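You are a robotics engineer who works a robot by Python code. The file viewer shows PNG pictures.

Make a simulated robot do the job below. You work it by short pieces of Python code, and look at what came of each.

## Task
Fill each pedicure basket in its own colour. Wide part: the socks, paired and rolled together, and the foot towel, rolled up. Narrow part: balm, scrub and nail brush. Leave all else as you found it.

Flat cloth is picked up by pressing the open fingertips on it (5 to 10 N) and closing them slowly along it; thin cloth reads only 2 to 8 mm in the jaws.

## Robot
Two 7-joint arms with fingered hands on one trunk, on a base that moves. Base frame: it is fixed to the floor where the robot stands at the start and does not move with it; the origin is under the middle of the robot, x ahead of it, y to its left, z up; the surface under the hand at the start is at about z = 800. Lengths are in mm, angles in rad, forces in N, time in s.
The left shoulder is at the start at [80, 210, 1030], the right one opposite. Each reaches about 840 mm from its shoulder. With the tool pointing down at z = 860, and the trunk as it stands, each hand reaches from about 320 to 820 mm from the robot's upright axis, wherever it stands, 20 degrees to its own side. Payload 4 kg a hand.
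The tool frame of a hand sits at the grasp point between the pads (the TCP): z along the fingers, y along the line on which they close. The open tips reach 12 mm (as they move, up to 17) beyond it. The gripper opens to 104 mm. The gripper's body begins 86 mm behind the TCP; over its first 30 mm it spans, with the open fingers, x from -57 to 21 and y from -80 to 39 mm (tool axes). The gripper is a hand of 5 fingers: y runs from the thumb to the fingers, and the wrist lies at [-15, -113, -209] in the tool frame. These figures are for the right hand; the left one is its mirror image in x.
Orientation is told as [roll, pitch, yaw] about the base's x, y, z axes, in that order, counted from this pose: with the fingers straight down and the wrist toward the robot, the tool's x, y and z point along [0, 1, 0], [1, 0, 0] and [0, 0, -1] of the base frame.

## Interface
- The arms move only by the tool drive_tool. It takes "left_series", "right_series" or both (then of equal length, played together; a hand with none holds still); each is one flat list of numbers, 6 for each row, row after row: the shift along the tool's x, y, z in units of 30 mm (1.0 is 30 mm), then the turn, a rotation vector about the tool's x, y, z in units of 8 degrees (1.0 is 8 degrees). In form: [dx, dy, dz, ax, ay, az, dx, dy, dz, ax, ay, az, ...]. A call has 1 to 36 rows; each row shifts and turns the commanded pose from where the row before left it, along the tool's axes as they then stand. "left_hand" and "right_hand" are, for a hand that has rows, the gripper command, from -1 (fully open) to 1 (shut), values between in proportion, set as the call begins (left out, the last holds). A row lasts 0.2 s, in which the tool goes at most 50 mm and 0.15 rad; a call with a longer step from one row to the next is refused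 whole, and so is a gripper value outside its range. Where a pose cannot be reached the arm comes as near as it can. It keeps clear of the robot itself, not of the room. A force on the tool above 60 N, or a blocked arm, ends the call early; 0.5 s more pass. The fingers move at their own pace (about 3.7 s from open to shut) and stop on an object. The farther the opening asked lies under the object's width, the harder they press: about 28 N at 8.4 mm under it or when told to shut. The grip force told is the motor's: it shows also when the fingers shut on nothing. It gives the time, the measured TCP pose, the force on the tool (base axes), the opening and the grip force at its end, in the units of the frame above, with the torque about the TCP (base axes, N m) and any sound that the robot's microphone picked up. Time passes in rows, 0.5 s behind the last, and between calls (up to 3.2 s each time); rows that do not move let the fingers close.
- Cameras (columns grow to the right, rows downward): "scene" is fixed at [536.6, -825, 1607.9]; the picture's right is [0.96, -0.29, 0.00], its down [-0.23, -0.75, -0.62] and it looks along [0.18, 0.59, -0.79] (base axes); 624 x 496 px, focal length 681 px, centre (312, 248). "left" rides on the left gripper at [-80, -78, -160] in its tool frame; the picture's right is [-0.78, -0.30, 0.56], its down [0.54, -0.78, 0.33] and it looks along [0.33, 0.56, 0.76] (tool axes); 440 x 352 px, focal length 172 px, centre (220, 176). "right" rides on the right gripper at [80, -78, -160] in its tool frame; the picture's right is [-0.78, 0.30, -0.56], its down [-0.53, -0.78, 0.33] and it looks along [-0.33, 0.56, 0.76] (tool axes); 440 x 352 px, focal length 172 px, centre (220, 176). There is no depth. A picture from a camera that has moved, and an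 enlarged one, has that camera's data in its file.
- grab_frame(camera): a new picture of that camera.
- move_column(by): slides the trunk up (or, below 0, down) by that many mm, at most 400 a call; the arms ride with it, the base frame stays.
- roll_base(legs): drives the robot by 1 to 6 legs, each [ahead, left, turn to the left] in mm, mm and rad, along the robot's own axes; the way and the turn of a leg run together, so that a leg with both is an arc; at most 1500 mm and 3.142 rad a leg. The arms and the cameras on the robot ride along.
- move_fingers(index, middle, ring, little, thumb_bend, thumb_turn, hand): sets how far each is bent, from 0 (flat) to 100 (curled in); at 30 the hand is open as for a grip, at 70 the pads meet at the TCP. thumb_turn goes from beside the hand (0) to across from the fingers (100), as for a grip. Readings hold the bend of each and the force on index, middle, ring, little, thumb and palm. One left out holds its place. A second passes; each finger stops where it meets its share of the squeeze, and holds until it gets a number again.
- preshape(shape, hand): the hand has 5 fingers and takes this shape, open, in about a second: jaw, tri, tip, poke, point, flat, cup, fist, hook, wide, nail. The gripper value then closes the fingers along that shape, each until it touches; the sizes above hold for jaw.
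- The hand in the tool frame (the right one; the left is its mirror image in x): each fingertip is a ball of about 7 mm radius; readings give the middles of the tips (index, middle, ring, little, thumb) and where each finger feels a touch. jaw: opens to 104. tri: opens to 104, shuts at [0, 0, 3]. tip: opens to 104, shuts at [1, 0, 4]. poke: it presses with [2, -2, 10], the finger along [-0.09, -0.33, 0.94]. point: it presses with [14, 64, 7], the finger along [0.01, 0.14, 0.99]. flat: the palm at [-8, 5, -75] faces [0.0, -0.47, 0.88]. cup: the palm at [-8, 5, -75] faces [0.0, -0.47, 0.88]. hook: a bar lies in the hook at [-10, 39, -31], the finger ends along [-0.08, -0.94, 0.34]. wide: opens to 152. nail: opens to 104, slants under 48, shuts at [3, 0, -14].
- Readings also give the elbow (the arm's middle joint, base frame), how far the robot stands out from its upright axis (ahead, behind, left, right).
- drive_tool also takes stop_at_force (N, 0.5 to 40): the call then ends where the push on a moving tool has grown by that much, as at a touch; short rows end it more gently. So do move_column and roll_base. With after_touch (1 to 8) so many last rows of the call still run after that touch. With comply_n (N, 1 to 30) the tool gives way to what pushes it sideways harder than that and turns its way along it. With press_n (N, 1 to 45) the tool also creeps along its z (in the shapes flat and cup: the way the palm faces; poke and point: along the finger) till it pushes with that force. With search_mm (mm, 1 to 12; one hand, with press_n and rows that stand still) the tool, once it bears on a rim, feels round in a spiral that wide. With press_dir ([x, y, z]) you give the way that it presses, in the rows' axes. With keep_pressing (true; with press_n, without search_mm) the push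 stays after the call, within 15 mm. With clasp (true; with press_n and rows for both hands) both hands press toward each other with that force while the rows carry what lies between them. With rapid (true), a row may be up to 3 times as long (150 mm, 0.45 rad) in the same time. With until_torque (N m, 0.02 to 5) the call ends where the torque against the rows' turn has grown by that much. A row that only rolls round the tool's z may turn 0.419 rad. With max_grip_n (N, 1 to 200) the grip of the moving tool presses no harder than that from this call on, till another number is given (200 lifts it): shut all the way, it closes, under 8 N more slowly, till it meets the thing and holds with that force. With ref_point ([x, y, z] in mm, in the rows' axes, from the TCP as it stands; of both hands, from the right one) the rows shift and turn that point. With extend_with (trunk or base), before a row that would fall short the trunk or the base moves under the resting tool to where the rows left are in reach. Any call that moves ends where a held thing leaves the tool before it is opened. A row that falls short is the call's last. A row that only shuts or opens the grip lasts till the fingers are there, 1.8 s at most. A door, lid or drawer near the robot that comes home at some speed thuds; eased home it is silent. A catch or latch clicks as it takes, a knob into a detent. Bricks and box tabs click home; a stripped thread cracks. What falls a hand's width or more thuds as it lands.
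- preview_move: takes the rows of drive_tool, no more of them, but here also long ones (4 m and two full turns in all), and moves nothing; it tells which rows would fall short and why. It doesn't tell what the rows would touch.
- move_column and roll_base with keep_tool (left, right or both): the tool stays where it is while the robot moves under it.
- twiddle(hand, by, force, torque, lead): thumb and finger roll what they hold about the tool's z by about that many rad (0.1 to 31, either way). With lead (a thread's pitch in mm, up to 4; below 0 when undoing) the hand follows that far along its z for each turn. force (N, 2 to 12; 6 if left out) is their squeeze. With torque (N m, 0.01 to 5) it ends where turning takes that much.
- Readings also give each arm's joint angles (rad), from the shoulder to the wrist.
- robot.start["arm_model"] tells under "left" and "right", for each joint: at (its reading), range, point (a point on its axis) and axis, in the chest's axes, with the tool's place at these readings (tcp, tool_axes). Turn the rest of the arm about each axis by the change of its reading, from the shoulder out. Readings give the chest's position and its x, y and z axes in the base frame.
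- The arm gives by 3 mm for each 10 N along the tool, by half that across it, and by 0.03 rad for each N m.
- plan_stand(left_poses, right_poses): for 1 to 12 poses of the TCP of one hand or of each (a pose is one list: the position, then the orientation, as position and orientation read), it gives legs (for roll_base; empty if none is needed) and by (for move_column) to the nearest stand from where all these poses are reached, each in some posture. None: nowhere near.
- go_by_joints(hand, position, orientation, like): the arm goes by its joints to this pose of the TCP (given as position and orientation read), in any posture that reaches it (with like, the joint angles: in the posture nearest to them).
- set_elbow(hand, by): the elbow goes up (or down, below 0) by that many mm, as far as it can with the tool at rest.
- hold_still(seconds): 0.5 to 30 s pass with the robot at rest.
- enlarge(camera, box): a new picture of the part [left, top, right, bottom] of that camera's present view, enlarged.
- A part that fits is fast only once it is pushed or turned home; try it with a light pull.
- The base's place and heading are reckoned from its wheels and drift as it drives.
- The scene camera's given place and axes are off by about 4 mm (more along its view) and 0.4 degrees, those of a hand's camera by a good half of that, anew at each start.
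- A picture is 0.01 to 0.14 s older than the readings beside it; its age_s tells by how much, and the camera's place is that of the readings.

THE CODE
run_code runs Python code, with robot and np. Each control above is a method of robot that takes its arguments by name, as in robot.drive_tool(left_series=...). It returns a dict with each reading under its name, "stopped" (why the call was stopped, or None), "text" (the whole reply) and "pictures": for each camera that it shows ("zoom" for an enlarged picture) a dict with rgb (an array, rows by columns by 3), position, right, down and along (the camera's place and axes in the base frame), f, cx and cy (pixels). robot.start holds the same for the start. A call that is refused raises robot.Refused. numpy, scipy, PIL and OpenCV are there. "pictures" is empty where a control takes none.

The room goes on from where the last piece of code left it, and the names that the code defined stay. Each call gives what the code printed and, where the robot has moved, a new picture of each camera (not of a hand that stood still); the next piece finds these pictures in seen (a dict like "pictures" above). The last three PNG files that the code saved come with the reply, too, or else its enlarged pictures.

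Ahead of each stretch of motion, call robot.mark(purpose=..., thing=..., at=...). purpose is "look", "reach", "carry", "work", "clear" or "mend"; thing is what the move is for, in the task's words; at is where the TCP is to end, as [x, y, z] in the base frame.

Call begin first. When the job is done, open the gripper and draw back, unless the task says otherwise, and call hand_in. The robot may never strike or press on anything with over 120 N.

Request:
begin()

```text
The code runs in /workdir/runs/start0.
clock: 0.0
left_position: [428.0, -7.9, 927.1]
left_orientation: [0.002, 0.002, 0.0]
left_wrist_force: [0.0, 0.0, 0.0]
left_moment: [0.0, 0.0, 0.0]
left_gripper_width: 103.7
left_gripper_force: 0.1
left_shape: jaw
left_bend: [30.0, 30.0, 30.0, 30.0, 30.0, 97.0]
left_finger forces: [0.0, 0.1, 0.0, 0.0, 0.0, 0.1]
left_fingertips: [[-6.7, 57.5, 2.7], [11.3, 59.3, 3.9], [28.3, 59.8, -0.6], [43.0, 56.4, -18.9], [-0.4, -59.0, 1.9]]
left_joint angles: [-1.41, 1.278, 0.859, 1.864, -1.264, -1.695, -0.213]
left_elbow: [110.0, -72.1, 930.0]
right_position: [420.0, -417.3, 988.6]
right_orientation: [-0.002, 0.002, 0.003]
right_wrist_force: [0.0, 0.0, 0.0]
right_moment: [0.0, 0.0, 0.0]
right_gripper_width: 103.7
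right_gripper_force: 0.1
right_shape: jaw
right_bend: [30.0, 30.0, 30.0, 30.0, 30.0, 97.0]
right_finger forces: [0.0, 0.0, 0.0, 0.1, 0.1, 0.0]
right_fingertips: [[6.3, 58.4, 2.6], [-11.1, 59.1, 4.4], [-28.4, 59.6, 0.1], [-42.0, 56.3, -19.8], [-0.2, -58.9, 2.4]]
right_joint angles: [1.452, 1.494, -0.81, 1.735, 1.457, -1.705, 0.192]
right_elbow: [101.0, -508.0, 993.0]
trunk travel left (down, up): [-405.0, 435.0]
robot x, y, heading: [-1.1, -2.0, -0.001]
stands out: [500.0, 270.0, 280.0, 570.0]
chest position: [1.8, -2.1, 1029.5]
chest axes: [[1.0, 0.0, -0.0017], [0.0, 1.0, 0.002], [0.0017, -0.002, 1.0]]
at 0 s; pictures: scene, right, left
```

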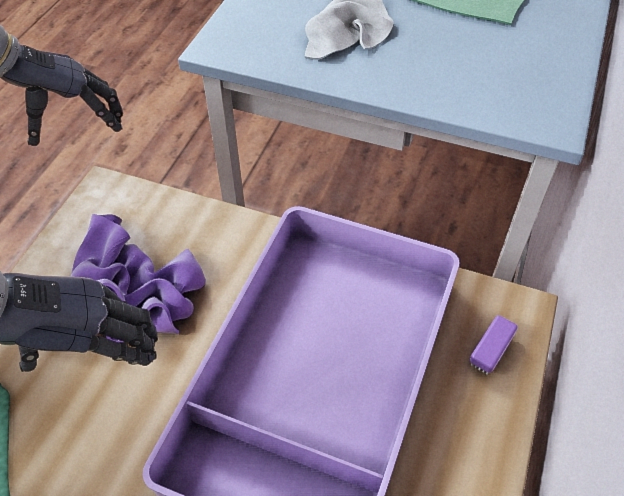

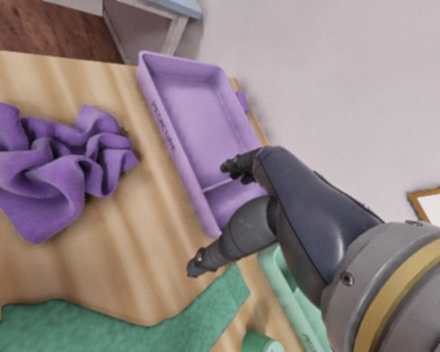

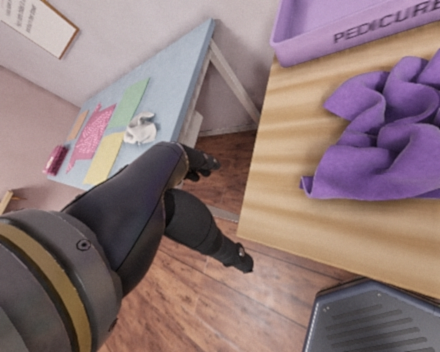

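```python
from PIL import Image
import os
print(robot.start.keys())
for k,v in robot.start['pictures'].items():
    print(k, {a:(b if a!='rgb' else b.shape) for a,b in v.items()})
print(robot.start['arm_model'])
def save(p,name,s=2):
    im=Image.fromarray(p['rgb'].astype(np.uint8)); im=im.resize((im.width*s,im.height*s),Image.LANCZOS); im.save(name)
for k in ['scene','left','right']:
    save(robot.start['pictures'][k],k+'0.png',2 if k=='scene' else 3)
```

```text
dict_keys(['stopped', 'text', 'clock', 'left_position', 'left_orientation', 'left_wrist_force', 'left_moment', 'left_gripper_width', 'left_gripper_force', 'left_shape', 'left_bend', 'left_finger forces', 'left_fingertips', 'left_joint angles', 'left_elbow', 'right_position', 'right_orientation', 'right_wrist_force', 'right_moment', 'right_gripper_width', 'right_gripper_force', 'right_shape', 'right_bend', 'right_finger forces', 'right_fingertips', 'right_joint angles', 'right_elbow', 'trunk travel left (down, up)', 'robot x, y, heading', 'stands out', 'chest position', 'chest axes', 'pictures', 'arm_model'])
scene {'position': array([ 536.6, -825. , 1607.9]), 'right': array([ 0.9572, -0.2894,  0.    ]), 'down': array([-0.2281, -0.7542, -0.6158]), 'along': array([ 0.1782,  0.5894, -0.7879]), 'f': 681.4, 'cx': 312.0, 'cy': 248.0, 'age_s': 0.087, 'rgb': (496, 624, 3)}
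right {'position': array([ 342.5, -337.3, 1148. ]), 'right': array([ 0.2991, -0.7746,  0.5572]), 'down': array([-0.7754, -0.5376, -0.3313]), 'along': array([ 0.5562, -0.3329, -0.7615]), 'f': 171.6, 'cx': 220.0, 'cy': 176.0, 'age_s': 0.027, 'rgb': (352, 440, 3)}
left {'position': array([ 350.1,  -87.7, 1087.1]), 'right': array([-0.2965, -0.7746, -0.5586]), 'down': array([-0.7763,  0.5362, -0.3315]), 'along': array([ 0.5563,  0.3354, -0.7603]), 'f': 171.6, 'cx': 220.0, 'cy': 176.0, 'age_s': 0.03, 'rgb': (352, 440, 3)}
{'left': {'at': [-1.41075, 1.27793, 0.85818, 1.86366, -1.26327, -1.69471, -0.21293], 'range': [[-1.8675, 1.8675], [-1.15192, 2.16421], [-2.56563, 2.56563], [0.03491, 2.56563], [-2.86234, 2.86234], [-2.00713, 2.00713], [-3.00197, 3.00197]], 'point': [[78.1, 212.3, 69.8], [78.2, 212.1, -0.2], [92.0, 127.0, -26.0], [108.6, -70.3, -98.7], [168.3, -31.6, -31.2], [310.9, 11.5, 108.2], [353.1, 11.3, 52.4]], 'axis': [[-0.0017, 0.002, 1.0], [-0.9872, -0.1593, -0.0014], [-0.153, 0.9458, 0.2866], [-0.6119, -0.3184, 0.724], [-0.6988, -0.2111, -0.6834], [0.1678, -0.9772, 0.1303], [-0.6037, 0.0026, 0.7972]], 'slides': [False, False, False, False, False, False, False], 'tcp': [424.8, -4.2, -100.7], 'tool_axes': [[0.0006, 1.0, -0.0028], [1.0, -0.0006, 0.0024], [0.0024, -0.0028, -1.0]]}, 'right': {'at': [1.45246, 1.49487, -0.80966, 1.73486, 1.45735, -1.70466, 0.19251], 'range': [[-1.8675, 1.8675], [-1.15192, 2.16421], [-2.56563, 2.56563], [0.03491, 2.56563], [-2.86234, 2.86234], [-2.00713, 2.00713], [-3.00197, 3.00197]], 'point': [[78.1, -207.7, 70.7], [78.2, -207.9, 0.7], [88.8, -297.0, -6.0], [99.1, -505.7, -35.2], [161.1, -467.4, 30.4], [302.9, -427.4, 171.5], [345.1, -427.6, 115.6]], 'axis': [[0.0017, -0.002, -1.0], [-0.993, -0.118, -0.0015], [0.1178, -0.9903, -0.0737], [-0.6796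, -0.1345, 0.7211], [0.6951, 0.1962, 0.6916], [0.1561, -0.9803, 0.1212], [0.6028, -0.0027, -0.7979]], 'slides': [False, False, False, False, False, False, False], 'tcp': [416.6, -413.3, -37.7], 'tool_axes': [[-0.0034, 1.0, -0.006], [1.0, 0.0034, 0.0012], [0.0012, -0.006, -1.0]]}}
at 0 s; pictures: scene0.png, left0.png, right0.png
```

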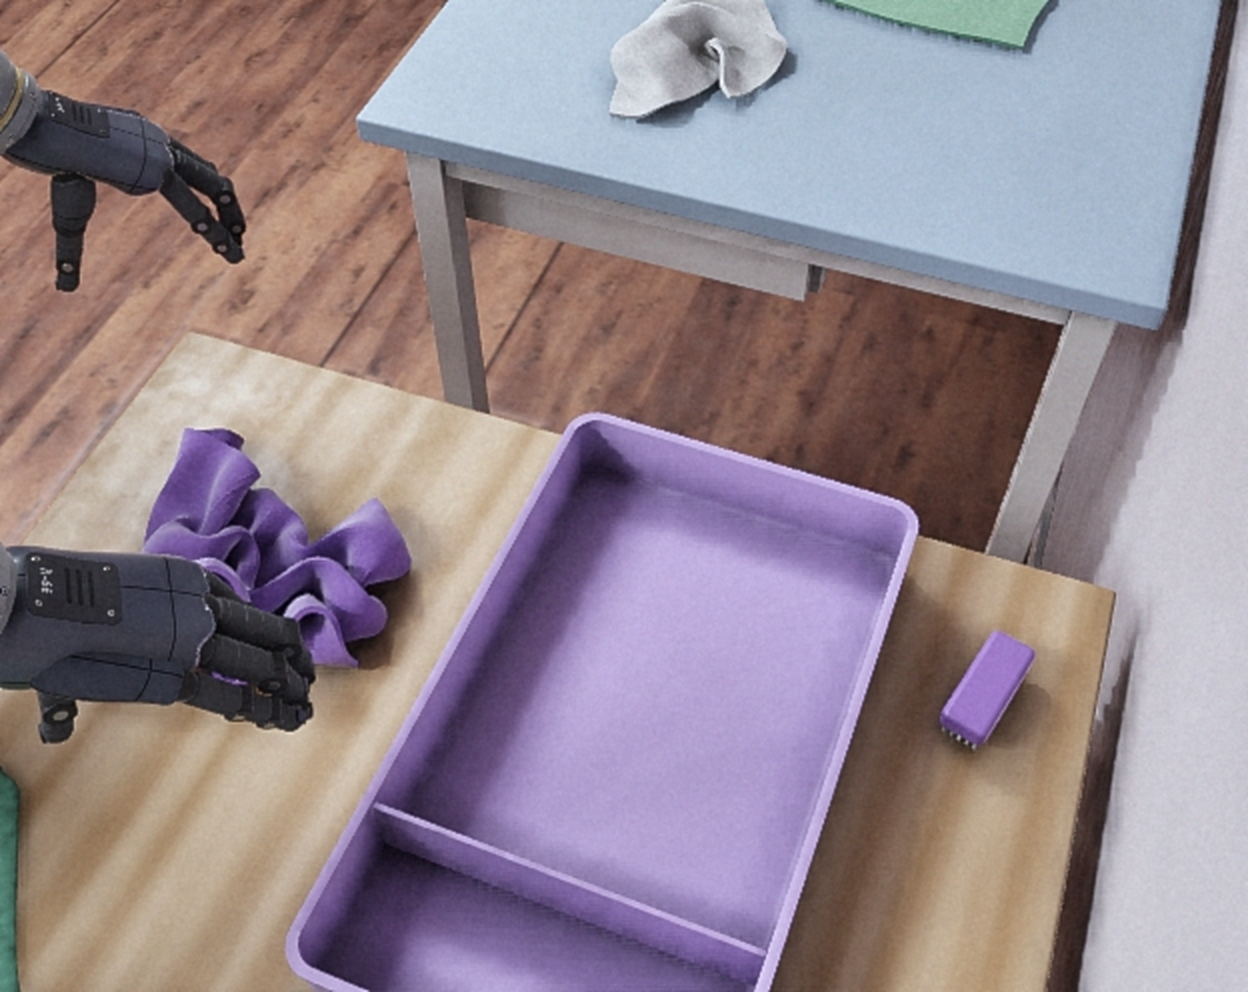

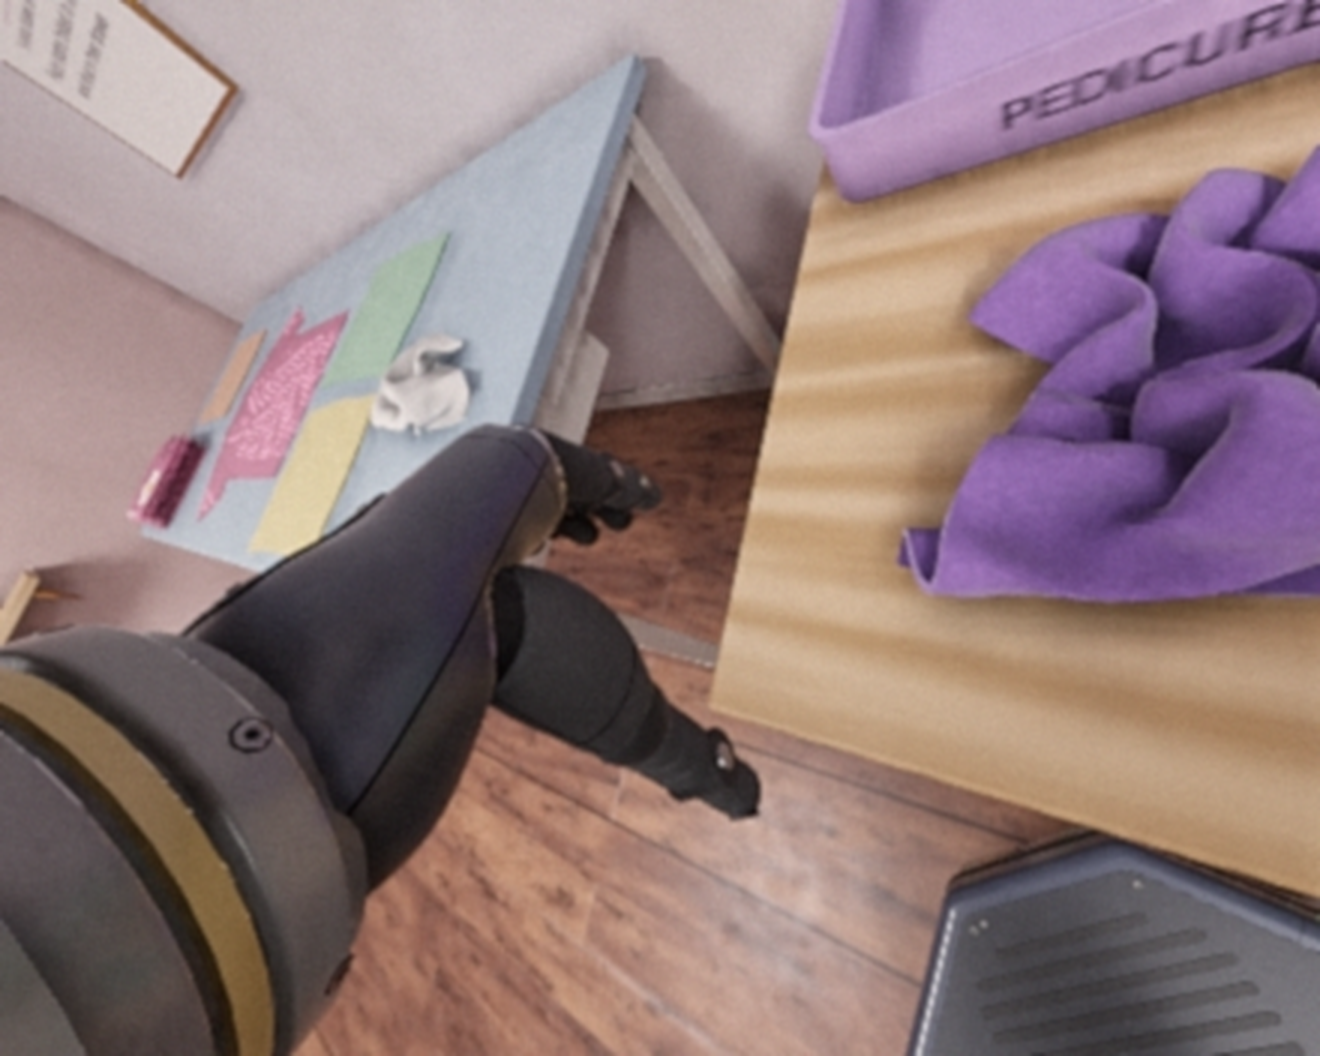

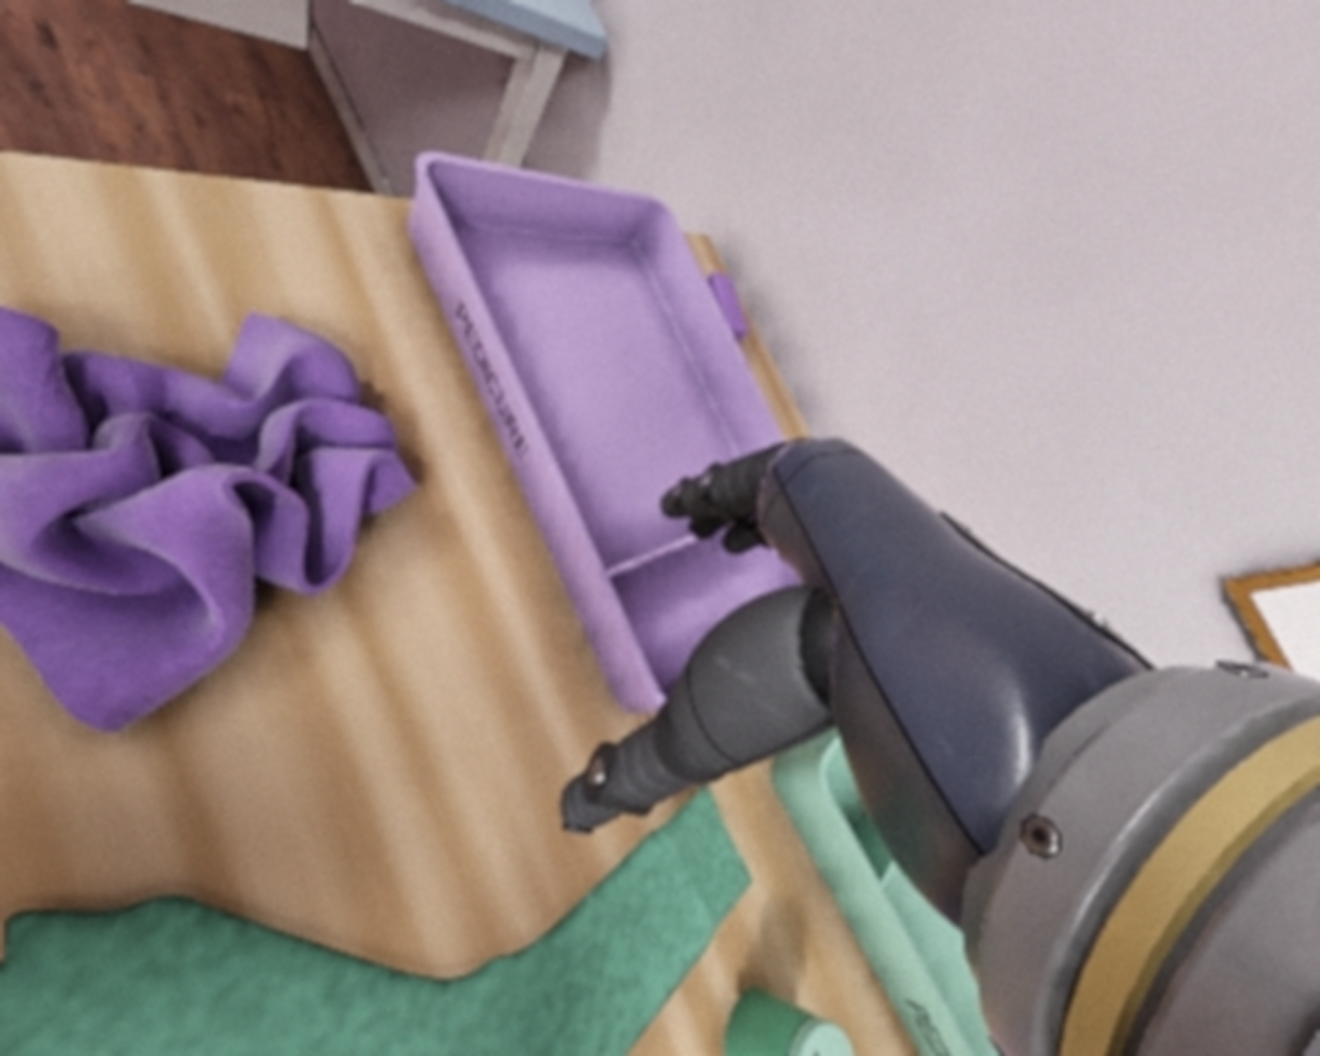

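```python
import cv2
from scipy.spatial.transform import Rotation as Rot, Slerp
R0=np.array([[0,1,0],[1,0,0],[0,0,-1.]]).T
def ori2R(o): return Rot.from_euler('xyz',o).as_matrix()@R0
def R2ori(R): return Rot.from_matrix(R@R0.T).as_euler('xyz')
def ray(p,u,v):
    d=p['along']+p['right']*(u-p['cx'])/p['f']+p['down']*(v-p['cy'])/p['f']
    return np.array(p['position'],float),d/np.linalg.norm(d)
def onz(p,u,v,z=800):
    o,d=ray(p,u,v); return o+d*(z-o[2])/d[2]
def proj(p,X):
    X=np.asarray(X,float)-p['position']; w=X@p['along']
    return np.stack([p['cx']+p['f']*(X@p['right'])/w,p['cy']+p['f']*(X@p['down'])/w],-1)
def tri(obs):
    A=np.zeros((3,3));b=np.zeros(3)
    for p,u,v in obs:
        o,d=ray(p,u,v);M=np.eye(3)-np.outer(d,d);A+=M;b+=M@o
    X=np.linalg.solve(A,b)
    return X,[float(np.linalg.norm(np.cross(X-ray(*o)[0],ray(*o)[1]))) for o in obs]
def ortho(p,xr,yr,z=800,s=1.0,grid=100,name=None):
    # picture: up=+x, left=+y
    xs=np.arange(xr[1],xr[0],-1/s);ys=np.arange(yr[1],yr[0],-1/s)
    X,Y=np.meshgrid(xs,ys,indexing='ij');P=np.stack([X,Y,np.full_like(X,z)],-1)
    w=(P-p['position'])@p['along'];uv=proj(p,P).astype(np.float32);uv[w<=1]=-10
    im=cv2.remap(p['rgb'].astype(np.uint8),uv[...,0]-0.5,uv[...,1]-0.5,cv2.INTER_CUBIC)
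    im=np.ascontiguousarray(im)
    if grid:
        ov=im.copy()
        for x in np.arange(np.ceil(xr[0]/grid)*grid,xr[1],grid):
            r=int((xr[1]-x)*s);cv2.line(ov,(0,r),(im.shape[1],r),(255,255,0),1);cv2.putText(im,str(int(x)),(2,r-2),0,0.45,(255,255,255),1);cv2.putText(ov,str(int(x)),(2,r-2),0,0.45,(255,255,255),1)
        for y in np.arange(np.ceil(yr[0]/grid)*grid,yr[1],grid):
            c=int((yr[1]-y)*s);cv2.line(ov,(c,0),(c,im.shape[0]),(255,255,0),1);cv2.putText(im,str(int(y)),(c+2,12),0,0.45,(255,255,255),1);cv2.putText(ov,str(int(y)),(c+2,12),0,0.45,(255,255,255),1)
        im=cv2.addWeighted(im,0.65,ov,0.35,0)
    if name: Image.fromarray(im).save(name)
    return im
np.set_printoptions(precision=1,suppress=True,linewidth=160)
S0=robot.start['pictures']
for k in S0: ortho(S0[k],(200,1100),(-1200,50),name='o_'+k+'.png')
print(tri([(S0['scene'],190/2,333/2),(S0['left'],710/3,707/3)]))
print(tri([(S0['scene'],1115/2,594/2),(S0['right'],708/3,235/3)]))
print(tri([(S0['scene'],378/2,805/2),(S0['right'],610/3,574/3)]))
```

```text
(array([426.4,  46.6, 803.6]), [2.555162356049198, 2.5551623560492165])
(array([1030.6, -404.5,  797.7]), [0.9284741376563572, 0.9284741376563106])
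(array([ 499.7, -443.1,  856.4]), [0.804004069041102, 0.8040040690410066])
at 0 s; pictures: o_scene.png, o_right.png, o_left.png
```

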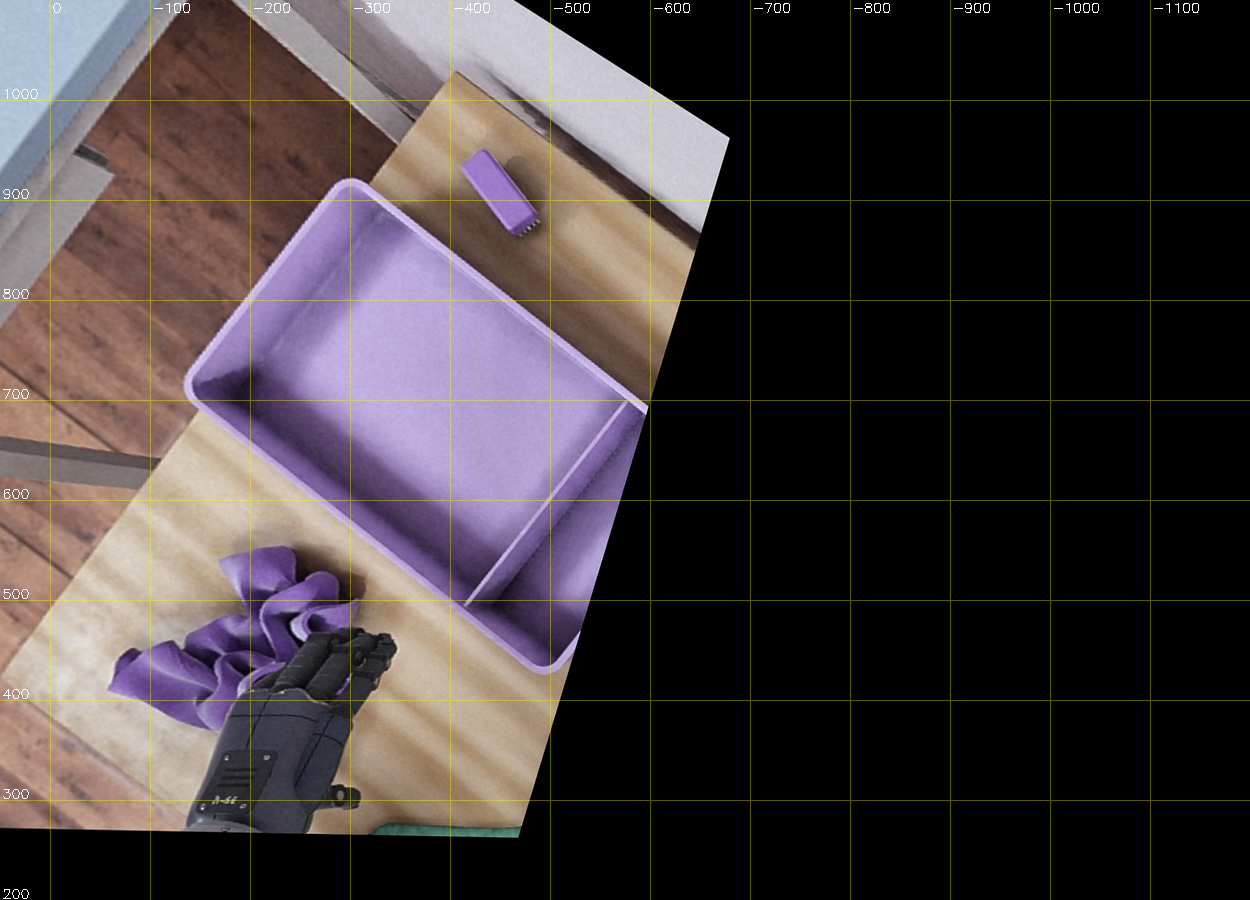

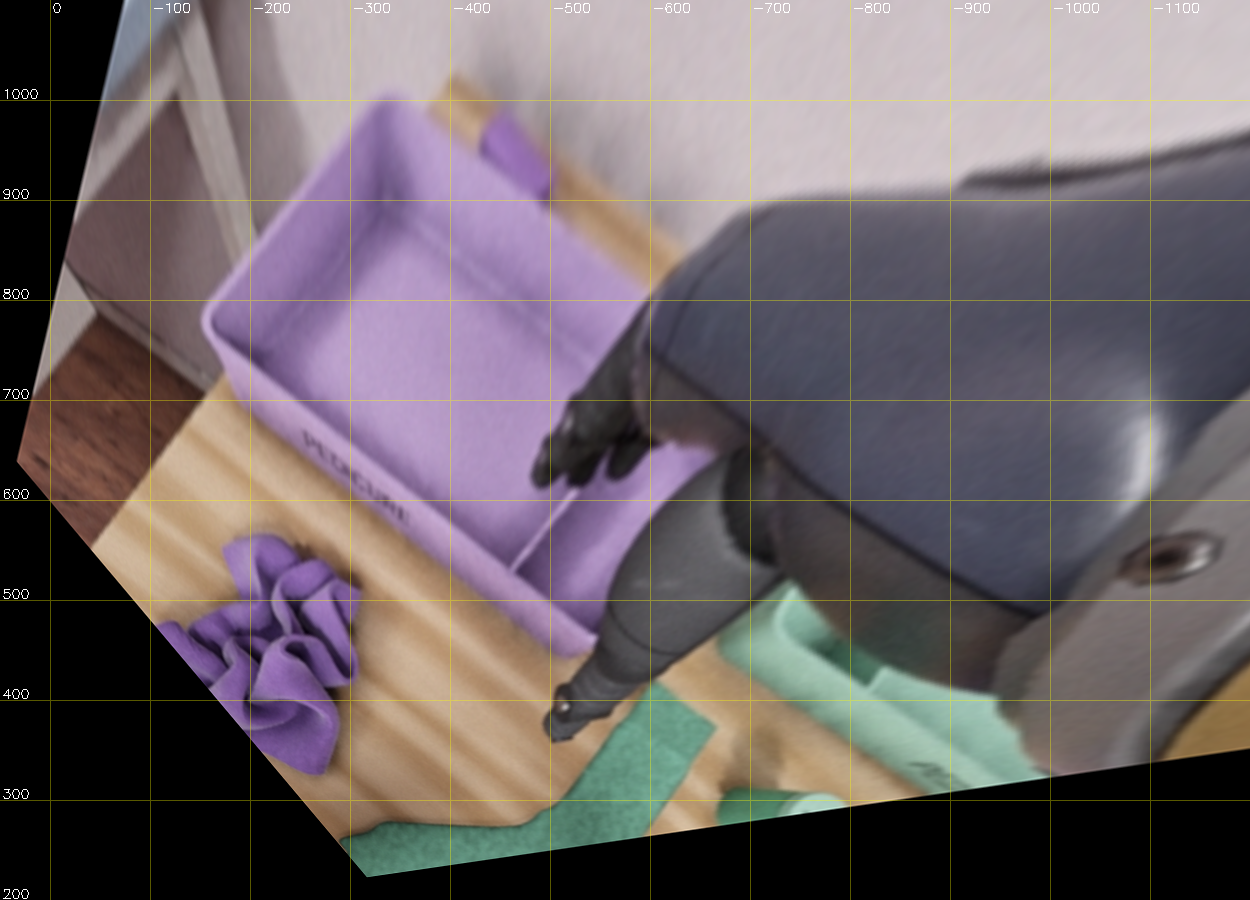

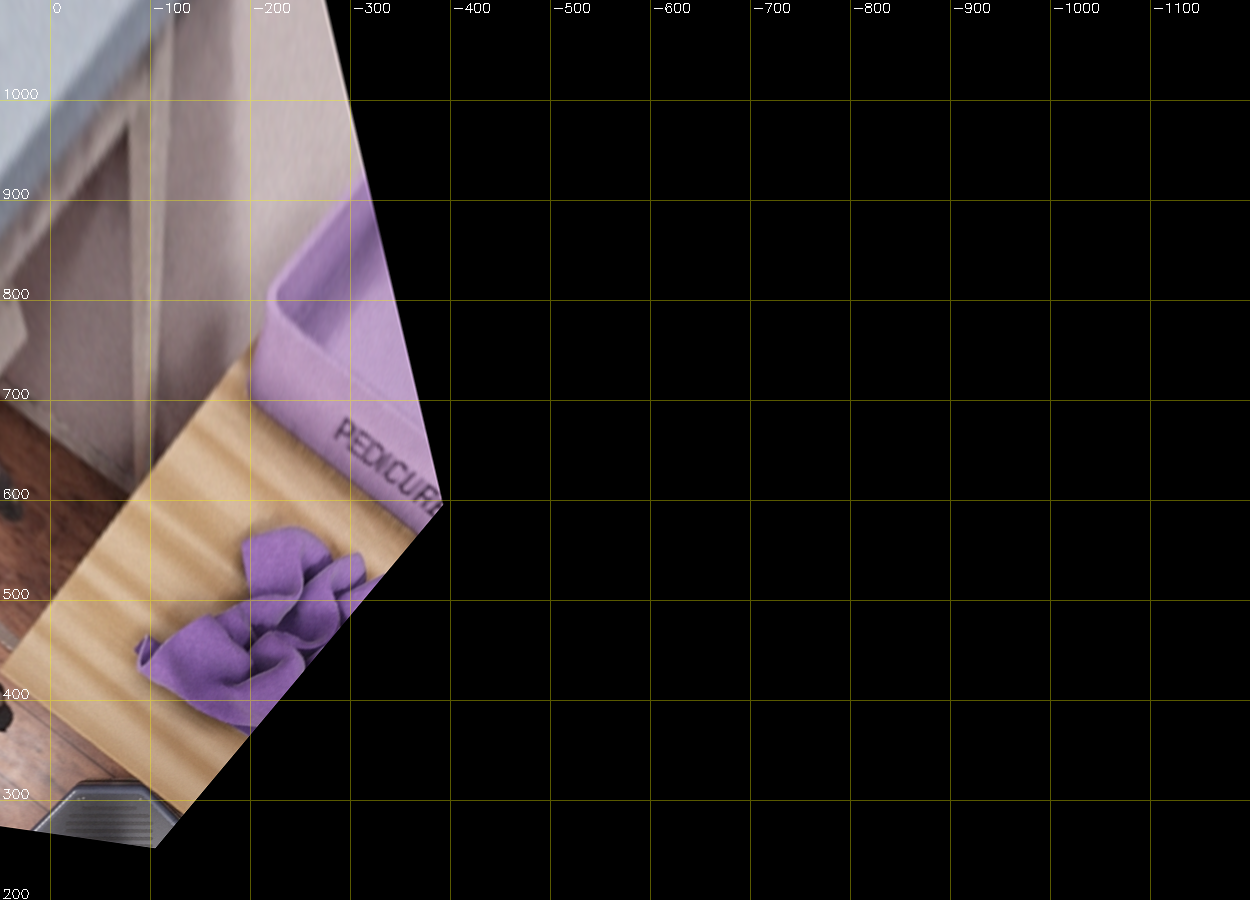

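```python
a=robot.enlarge(camera='left',box=[0,0,90,72])
b=robot.enlarge(camera='right',box=[220,220,385,352])
c=robot.enlarge(camera='scene',box=[440,290,560,390])
print(a['text'])
```

```text
4.89 times; it has an f, cx and cy of its own
at 0 s; pictures: 002_zoom.png, 003_zoom.png, 004_zoom.png
```

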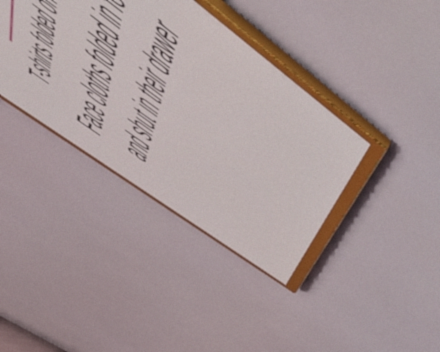

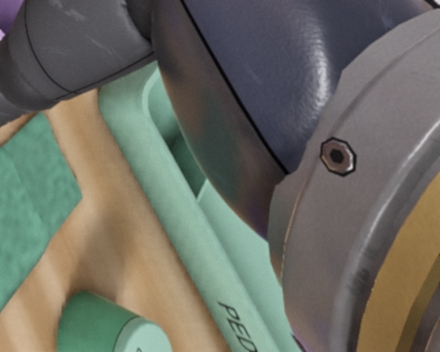

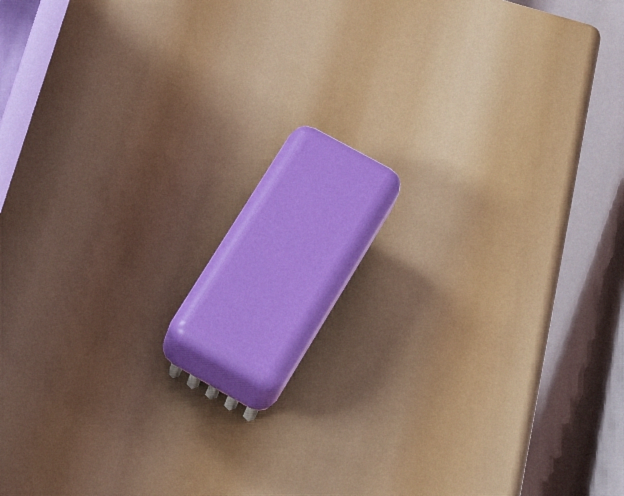

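```python
TA=-0.6413; TO=np.array([426.4,46.6,0.])
RT=Rot.from_euler('z',TA).as_matrix()
def T2B(p): return RT@np.asarray(p,float)+TO
def B2T(p): return (np.asarray(p,float)-TO)@RT
def camT(p):
    q=dict(p); q['position']=B2T(p['position'])
    for k in ['right','down','along']: q[k]=RT.T@np.array(p[k])
    return q
ST={}
def upd(r):
    for k,v in r.items():
        if k not in('pictures','text'): ST[k]=v
    return r
upd(robot.start)
def pose(h): return B2T(ST[h+'_position']), RT.T@ori2R(ST[h+'_orientation'])
def show(r=None):
    if r is not None and r.get('stopped'): print('STOPPED',r['stopped'])
    for h in['left','right']:
        p,R=pose(h); print(h,p,np.round(np.degrees(R2ori(R))),'F',RT.T@np.array(ST[h+'_wrist_force']),'w',ST[h+'_gripper_width'],'g',ST[h+'_gripper_force'],'elb',B2T(ST[h+'_elbow']),'q',[round(x,2) for x in ST[h+'_joint angles']])
    x,y,t=ST['robot x, y, heading']; print('base',B2T([x,y,0])[:2],round(t-TA,3),'chest z',ST['chest position'][2],'t',ST['clock'])
def mark(purpose,thing,at): robot.mark(purpose=purpose,thing=thing,at=[float(x) for x in T2B(at)])
show()
robot.mark(purpose='look',thing='pedicure baskets and the things for them',at=[420,-417,1190])
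r=upd(robot.move_column(by=200)); show(r)
P1={k:camT(robot.grab_frame(camera=k)['pictures'][k]) for k in['left','right']}
robot.mark(purpose='look',thing='pedicure baskets and the things for them',at=[87,-585,1190])
r=upd(robot.roll_base(legs=[[0,0,TA]])); show(r)
```

```text
left [ 33.9 -42.7 927.1] [ 0.  0. 37.] F [0. 0. 0.] w 103.7 g 0.1 elb [-182.5 -284.4  930. ] q [-1.41, 1.28, 0.86, 1.86, -1.26, -1.7, -0.21]
right [ 272.4 -375.6  988.6] [-0.  0. 37.] F [0. 0. 0.] w 103.7 g 0.1 elb [  71.  -639.1  993. ] q [1.45, 1.49, -0.81, 1.74, 1.46, -1.71, 0.19]
base [-313.5 -294.7] 0.64 chest z 1029.5 t 0.0
left [  34.5  -42.6 1126.4] [ 0.  0. 37.] F [-1.9 -1.2 -1.8] w 103.7 g 0.0 elb [-181.8 -283.7 1130. ] q [-1.41, 1.28, 0.86, 1.86, -1.26, -1.7, -0.21]
right [ 273.1 -375.4 1187.5] [ 0.  0. 37.] F [-1.3  0.5 -0.6] w 103.7 g 0.0 elb [  71.  -639.1 1192. ] q [1.45, 1.49, -0.81, 1.74, 1.46, -1.71, 0.19]
base [-313.5 -294.7] 0.64 chest z 1229.2 t 2.9
left [ 115.1 -299.8 1126.9] [0. 0. 0.] F [ 0.   0.5 -0.9] w 103.7 g 0.1 elb [-202.8 -364.3 1130. ] q [-1.41, 1.28, 0.86, 1.86, -1.26, -1.7, -0.21]
right [ 107.3 -709.1 1188.4] [-0.  0.  0.] F [-0.3  1.3 -0.4] w 103.7 g 0.1 elb [-211.7 -800.3 1193. ] q [1.45, 1.5, -0.81, 1.74, 1.46, -1.71, 0.19]
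base [-310.6 -290.3] -0.002 chest z 1229.2 t 5.2
at 5 s; pictures: scene, right, left
```

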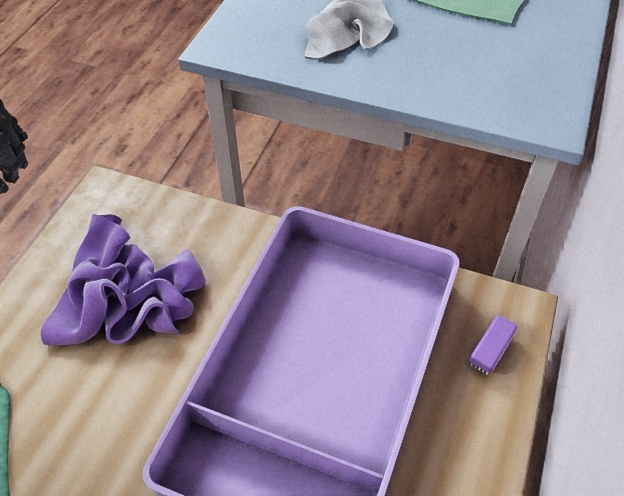

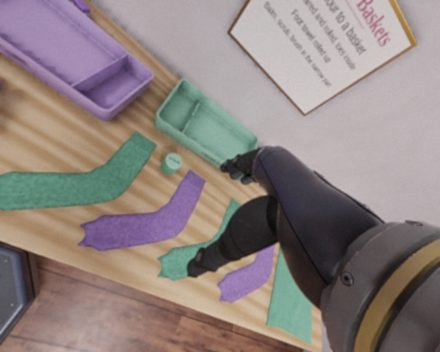

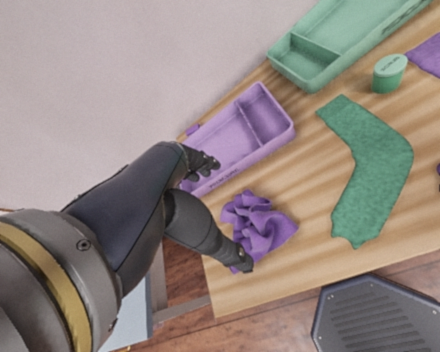

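```python
P2={k:camT(seen[k]) for k in seen}
def zoom(cam,box): return camT(robot.enlarge(camera=cam,box=box)['pictures']['zoom'])
def hires(cam,n=3):
    # full picture at n times, from tiles
    p=robot.grab_frame(camera=cam)['pictures'][cam]; H,W=p['rgb'].shape[:2]
    big=np.zeros((H*n,W*n,3),np.uint8)
    for i in range(n):
        for j in range(n):
            z=robot.enlarge(camera=cam,box=[W*j/n,H*i/n,W*(j+1)/n,H*(i+1)/n])['pictures']['zoom']
            if i==0 and j==0: z0=z
            k=z['f']/(p['f']*n)
            M=np.array([[1/k,0,p['cx']*n-z['cx']/k],[0,1/k,p['cy']*n-z['cy']/k]])
            w=cv2.warpAffine(z['rgb'].astype(np.uint8),M,(W*n,H*n),flags=cv2.INTER_LINEAR,borderMode=cv2.BORDER_REPLICATE)
            big[H*i:H*(i+1),W*j:W*(j+1)]=w[H*i:H*(i+1),W*j:W*(j+1)]
    q=dict(p);q['rgb']=big;q['f']=p['f']*n;q['cx']=p['cx']*n;q['cy']=p['cy']*n
    return camT(q)
import time
t=time.time()
H2r=hires('right',4); print(time.time()-t)
save(H2r,'h2r.png',1)
ortho(H2r,(-100,800),(-1700,50),name='o_r.png',s=0.9)
z=zoom('right',[225,0,420,120]); Image.fromarray(z['rgb']).rotate(50,expand=True,resample=Image.BICUBIC).resize((1000,1000)).save('sign.png')
```

```text
5.558944940567017
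at 5 s; pictures: h2r.png, o_r.png, sign.png
```

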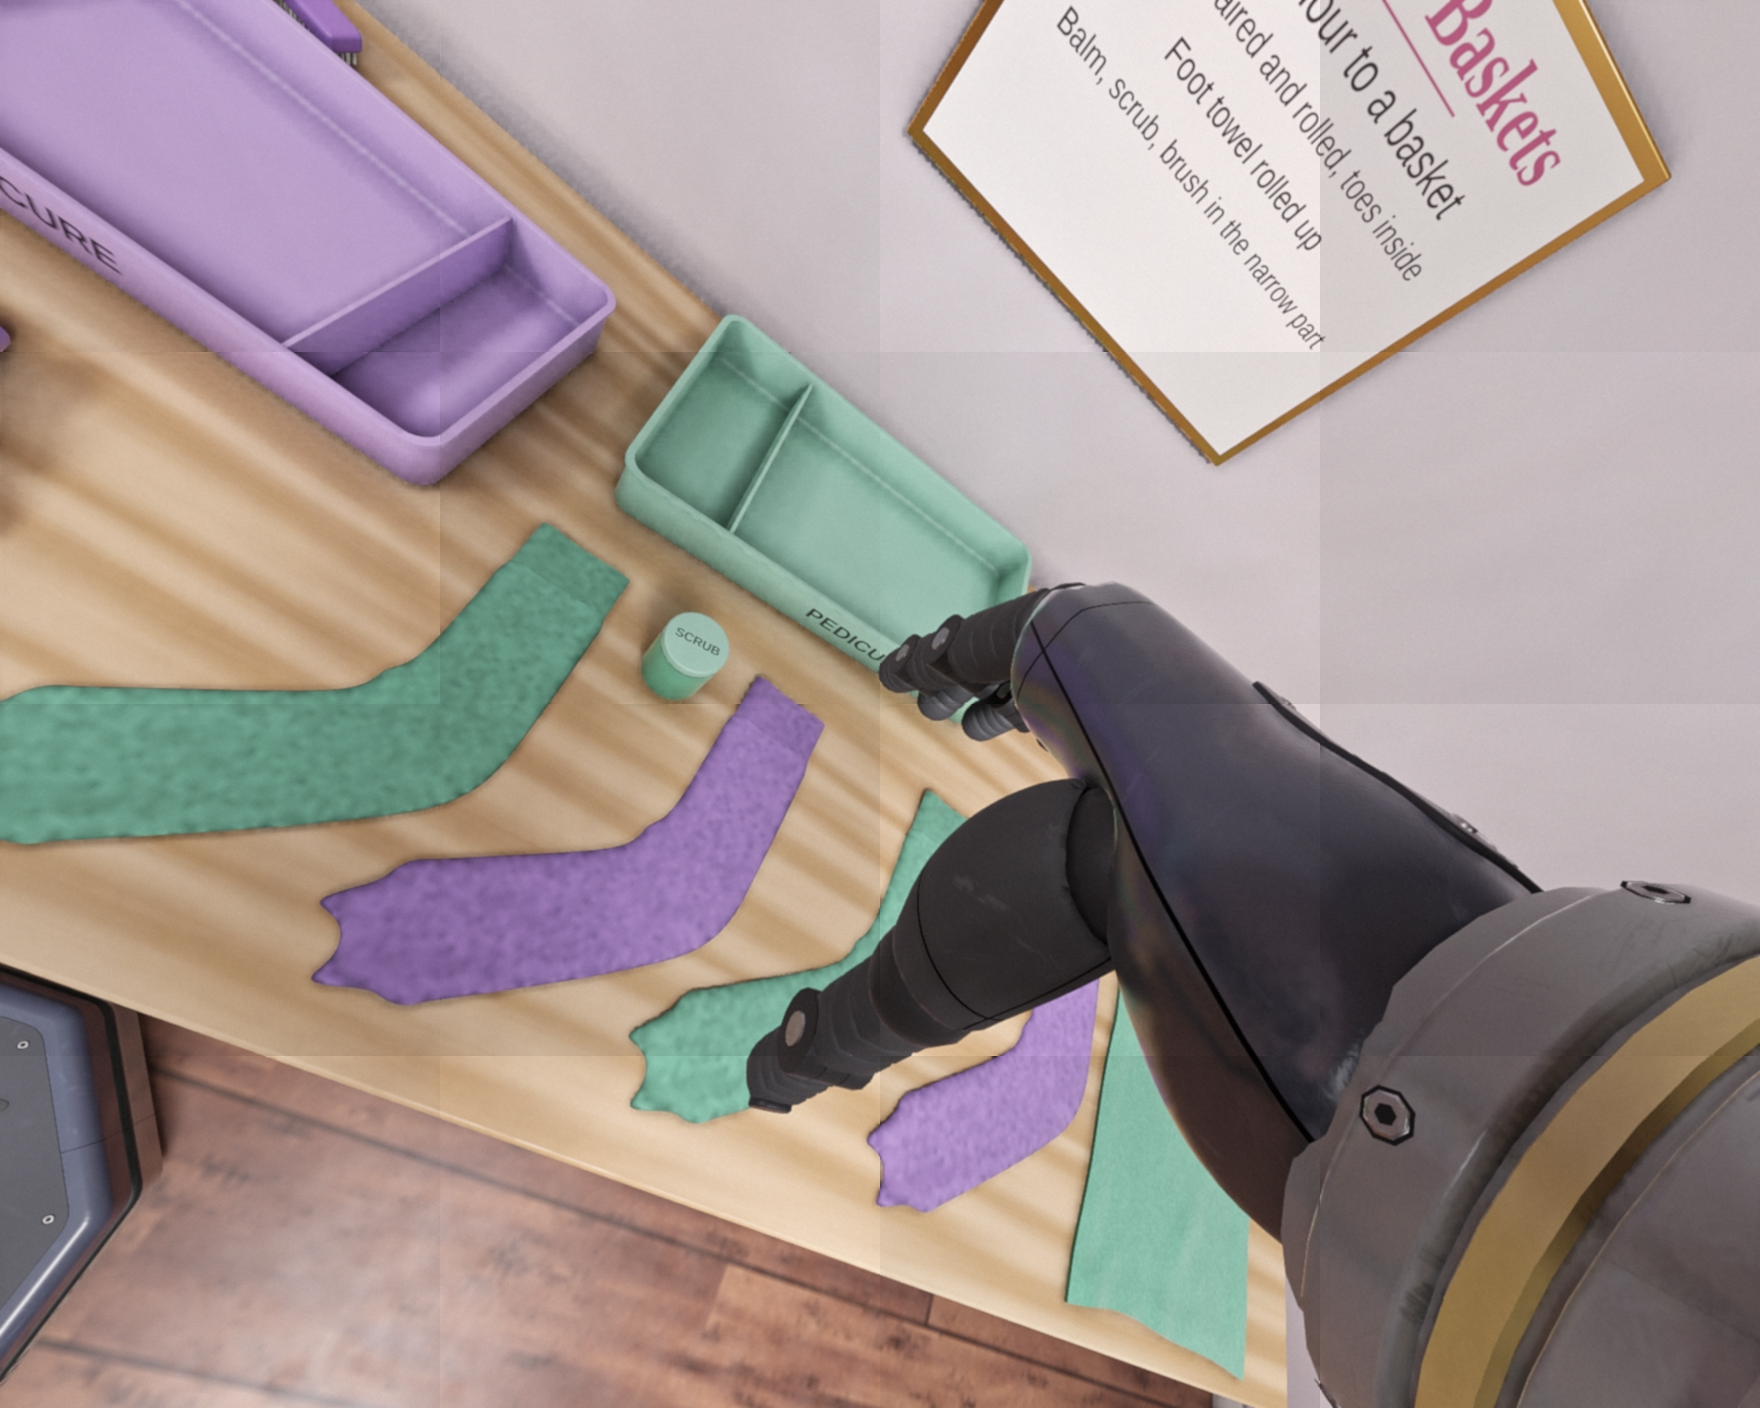

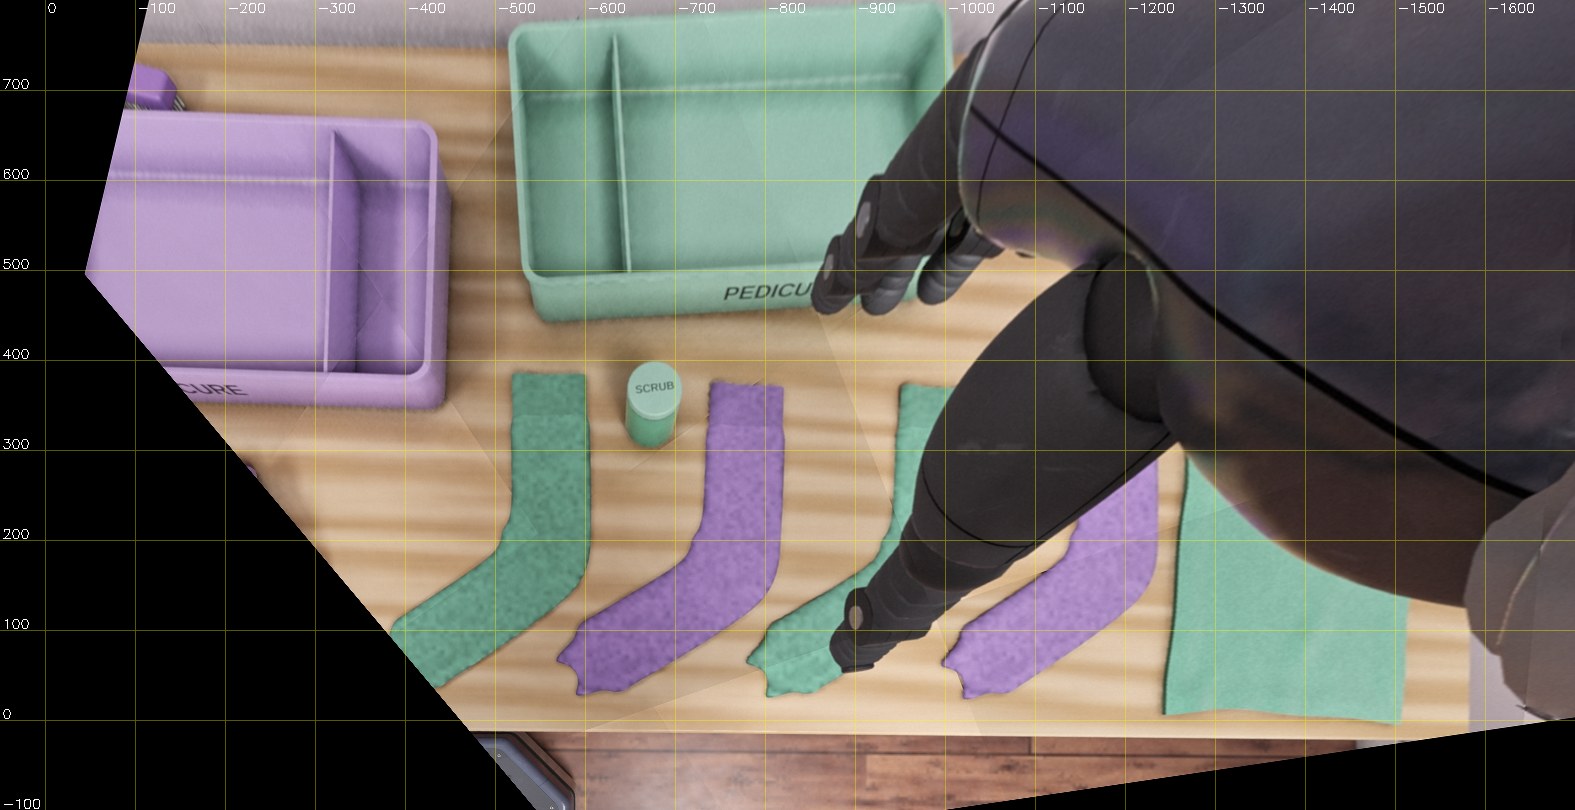

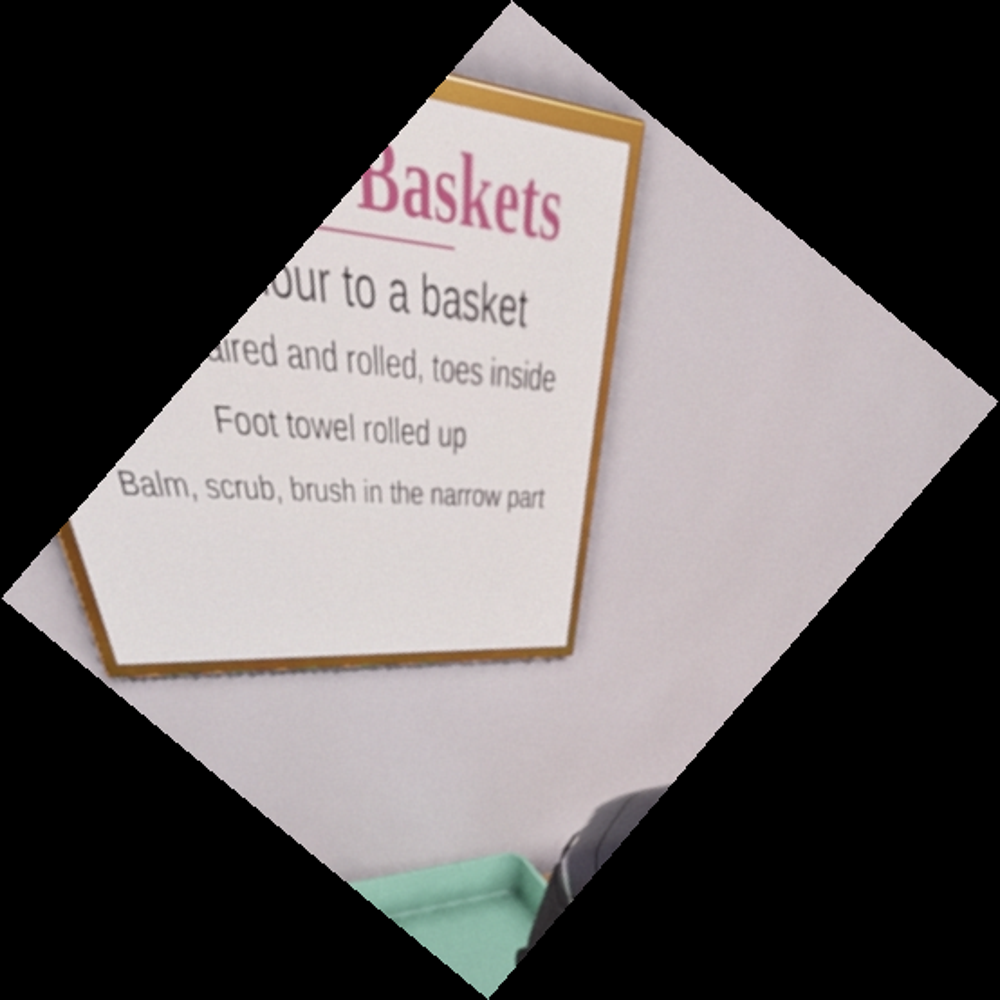

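```python
H2l=hires('left',3)
mark('look','socks, balm, scrub and nail brush',[107,-1209,1188])
r=upd(robot.roll_base(legs=[[-10,-500,0]])); show(r)
H3r=hires('right',3); H3l=hires('left',3)
save(H3r,'h3r.png',1);save(H3l,'h3l.png',1)
ortho(H3r,(-200,800),(-2000,-500),name='o_r.png',s=1)
```

```text
left [  98.1 -809.2 1127.5] [ 0.  0. -1.] F [-0.1  0.   0.9] w 103.7 g 0.1 elb [-219.3 -867.  1131. ] q [-1.41, 1.28, 0.86, 1.87, -1.26, -1.7, -0.22]
right [   82.9 -1218.5  1188.2] [ 0.  0. -1.] F [-0.   0.4 -1.2] w 103.7 g 0.1 elb [ -236.6 -1301.8  1194. ] q [1.45, 1.5, -0.81, 1.74, 1.46, -1.71, 0.2]
base [-326.2 -791.9] -0.021 chest z 1229.2 t 8.4
at 8 s; pictures: scene, right, left, h3r.png, h3l.png, o_r.png
```

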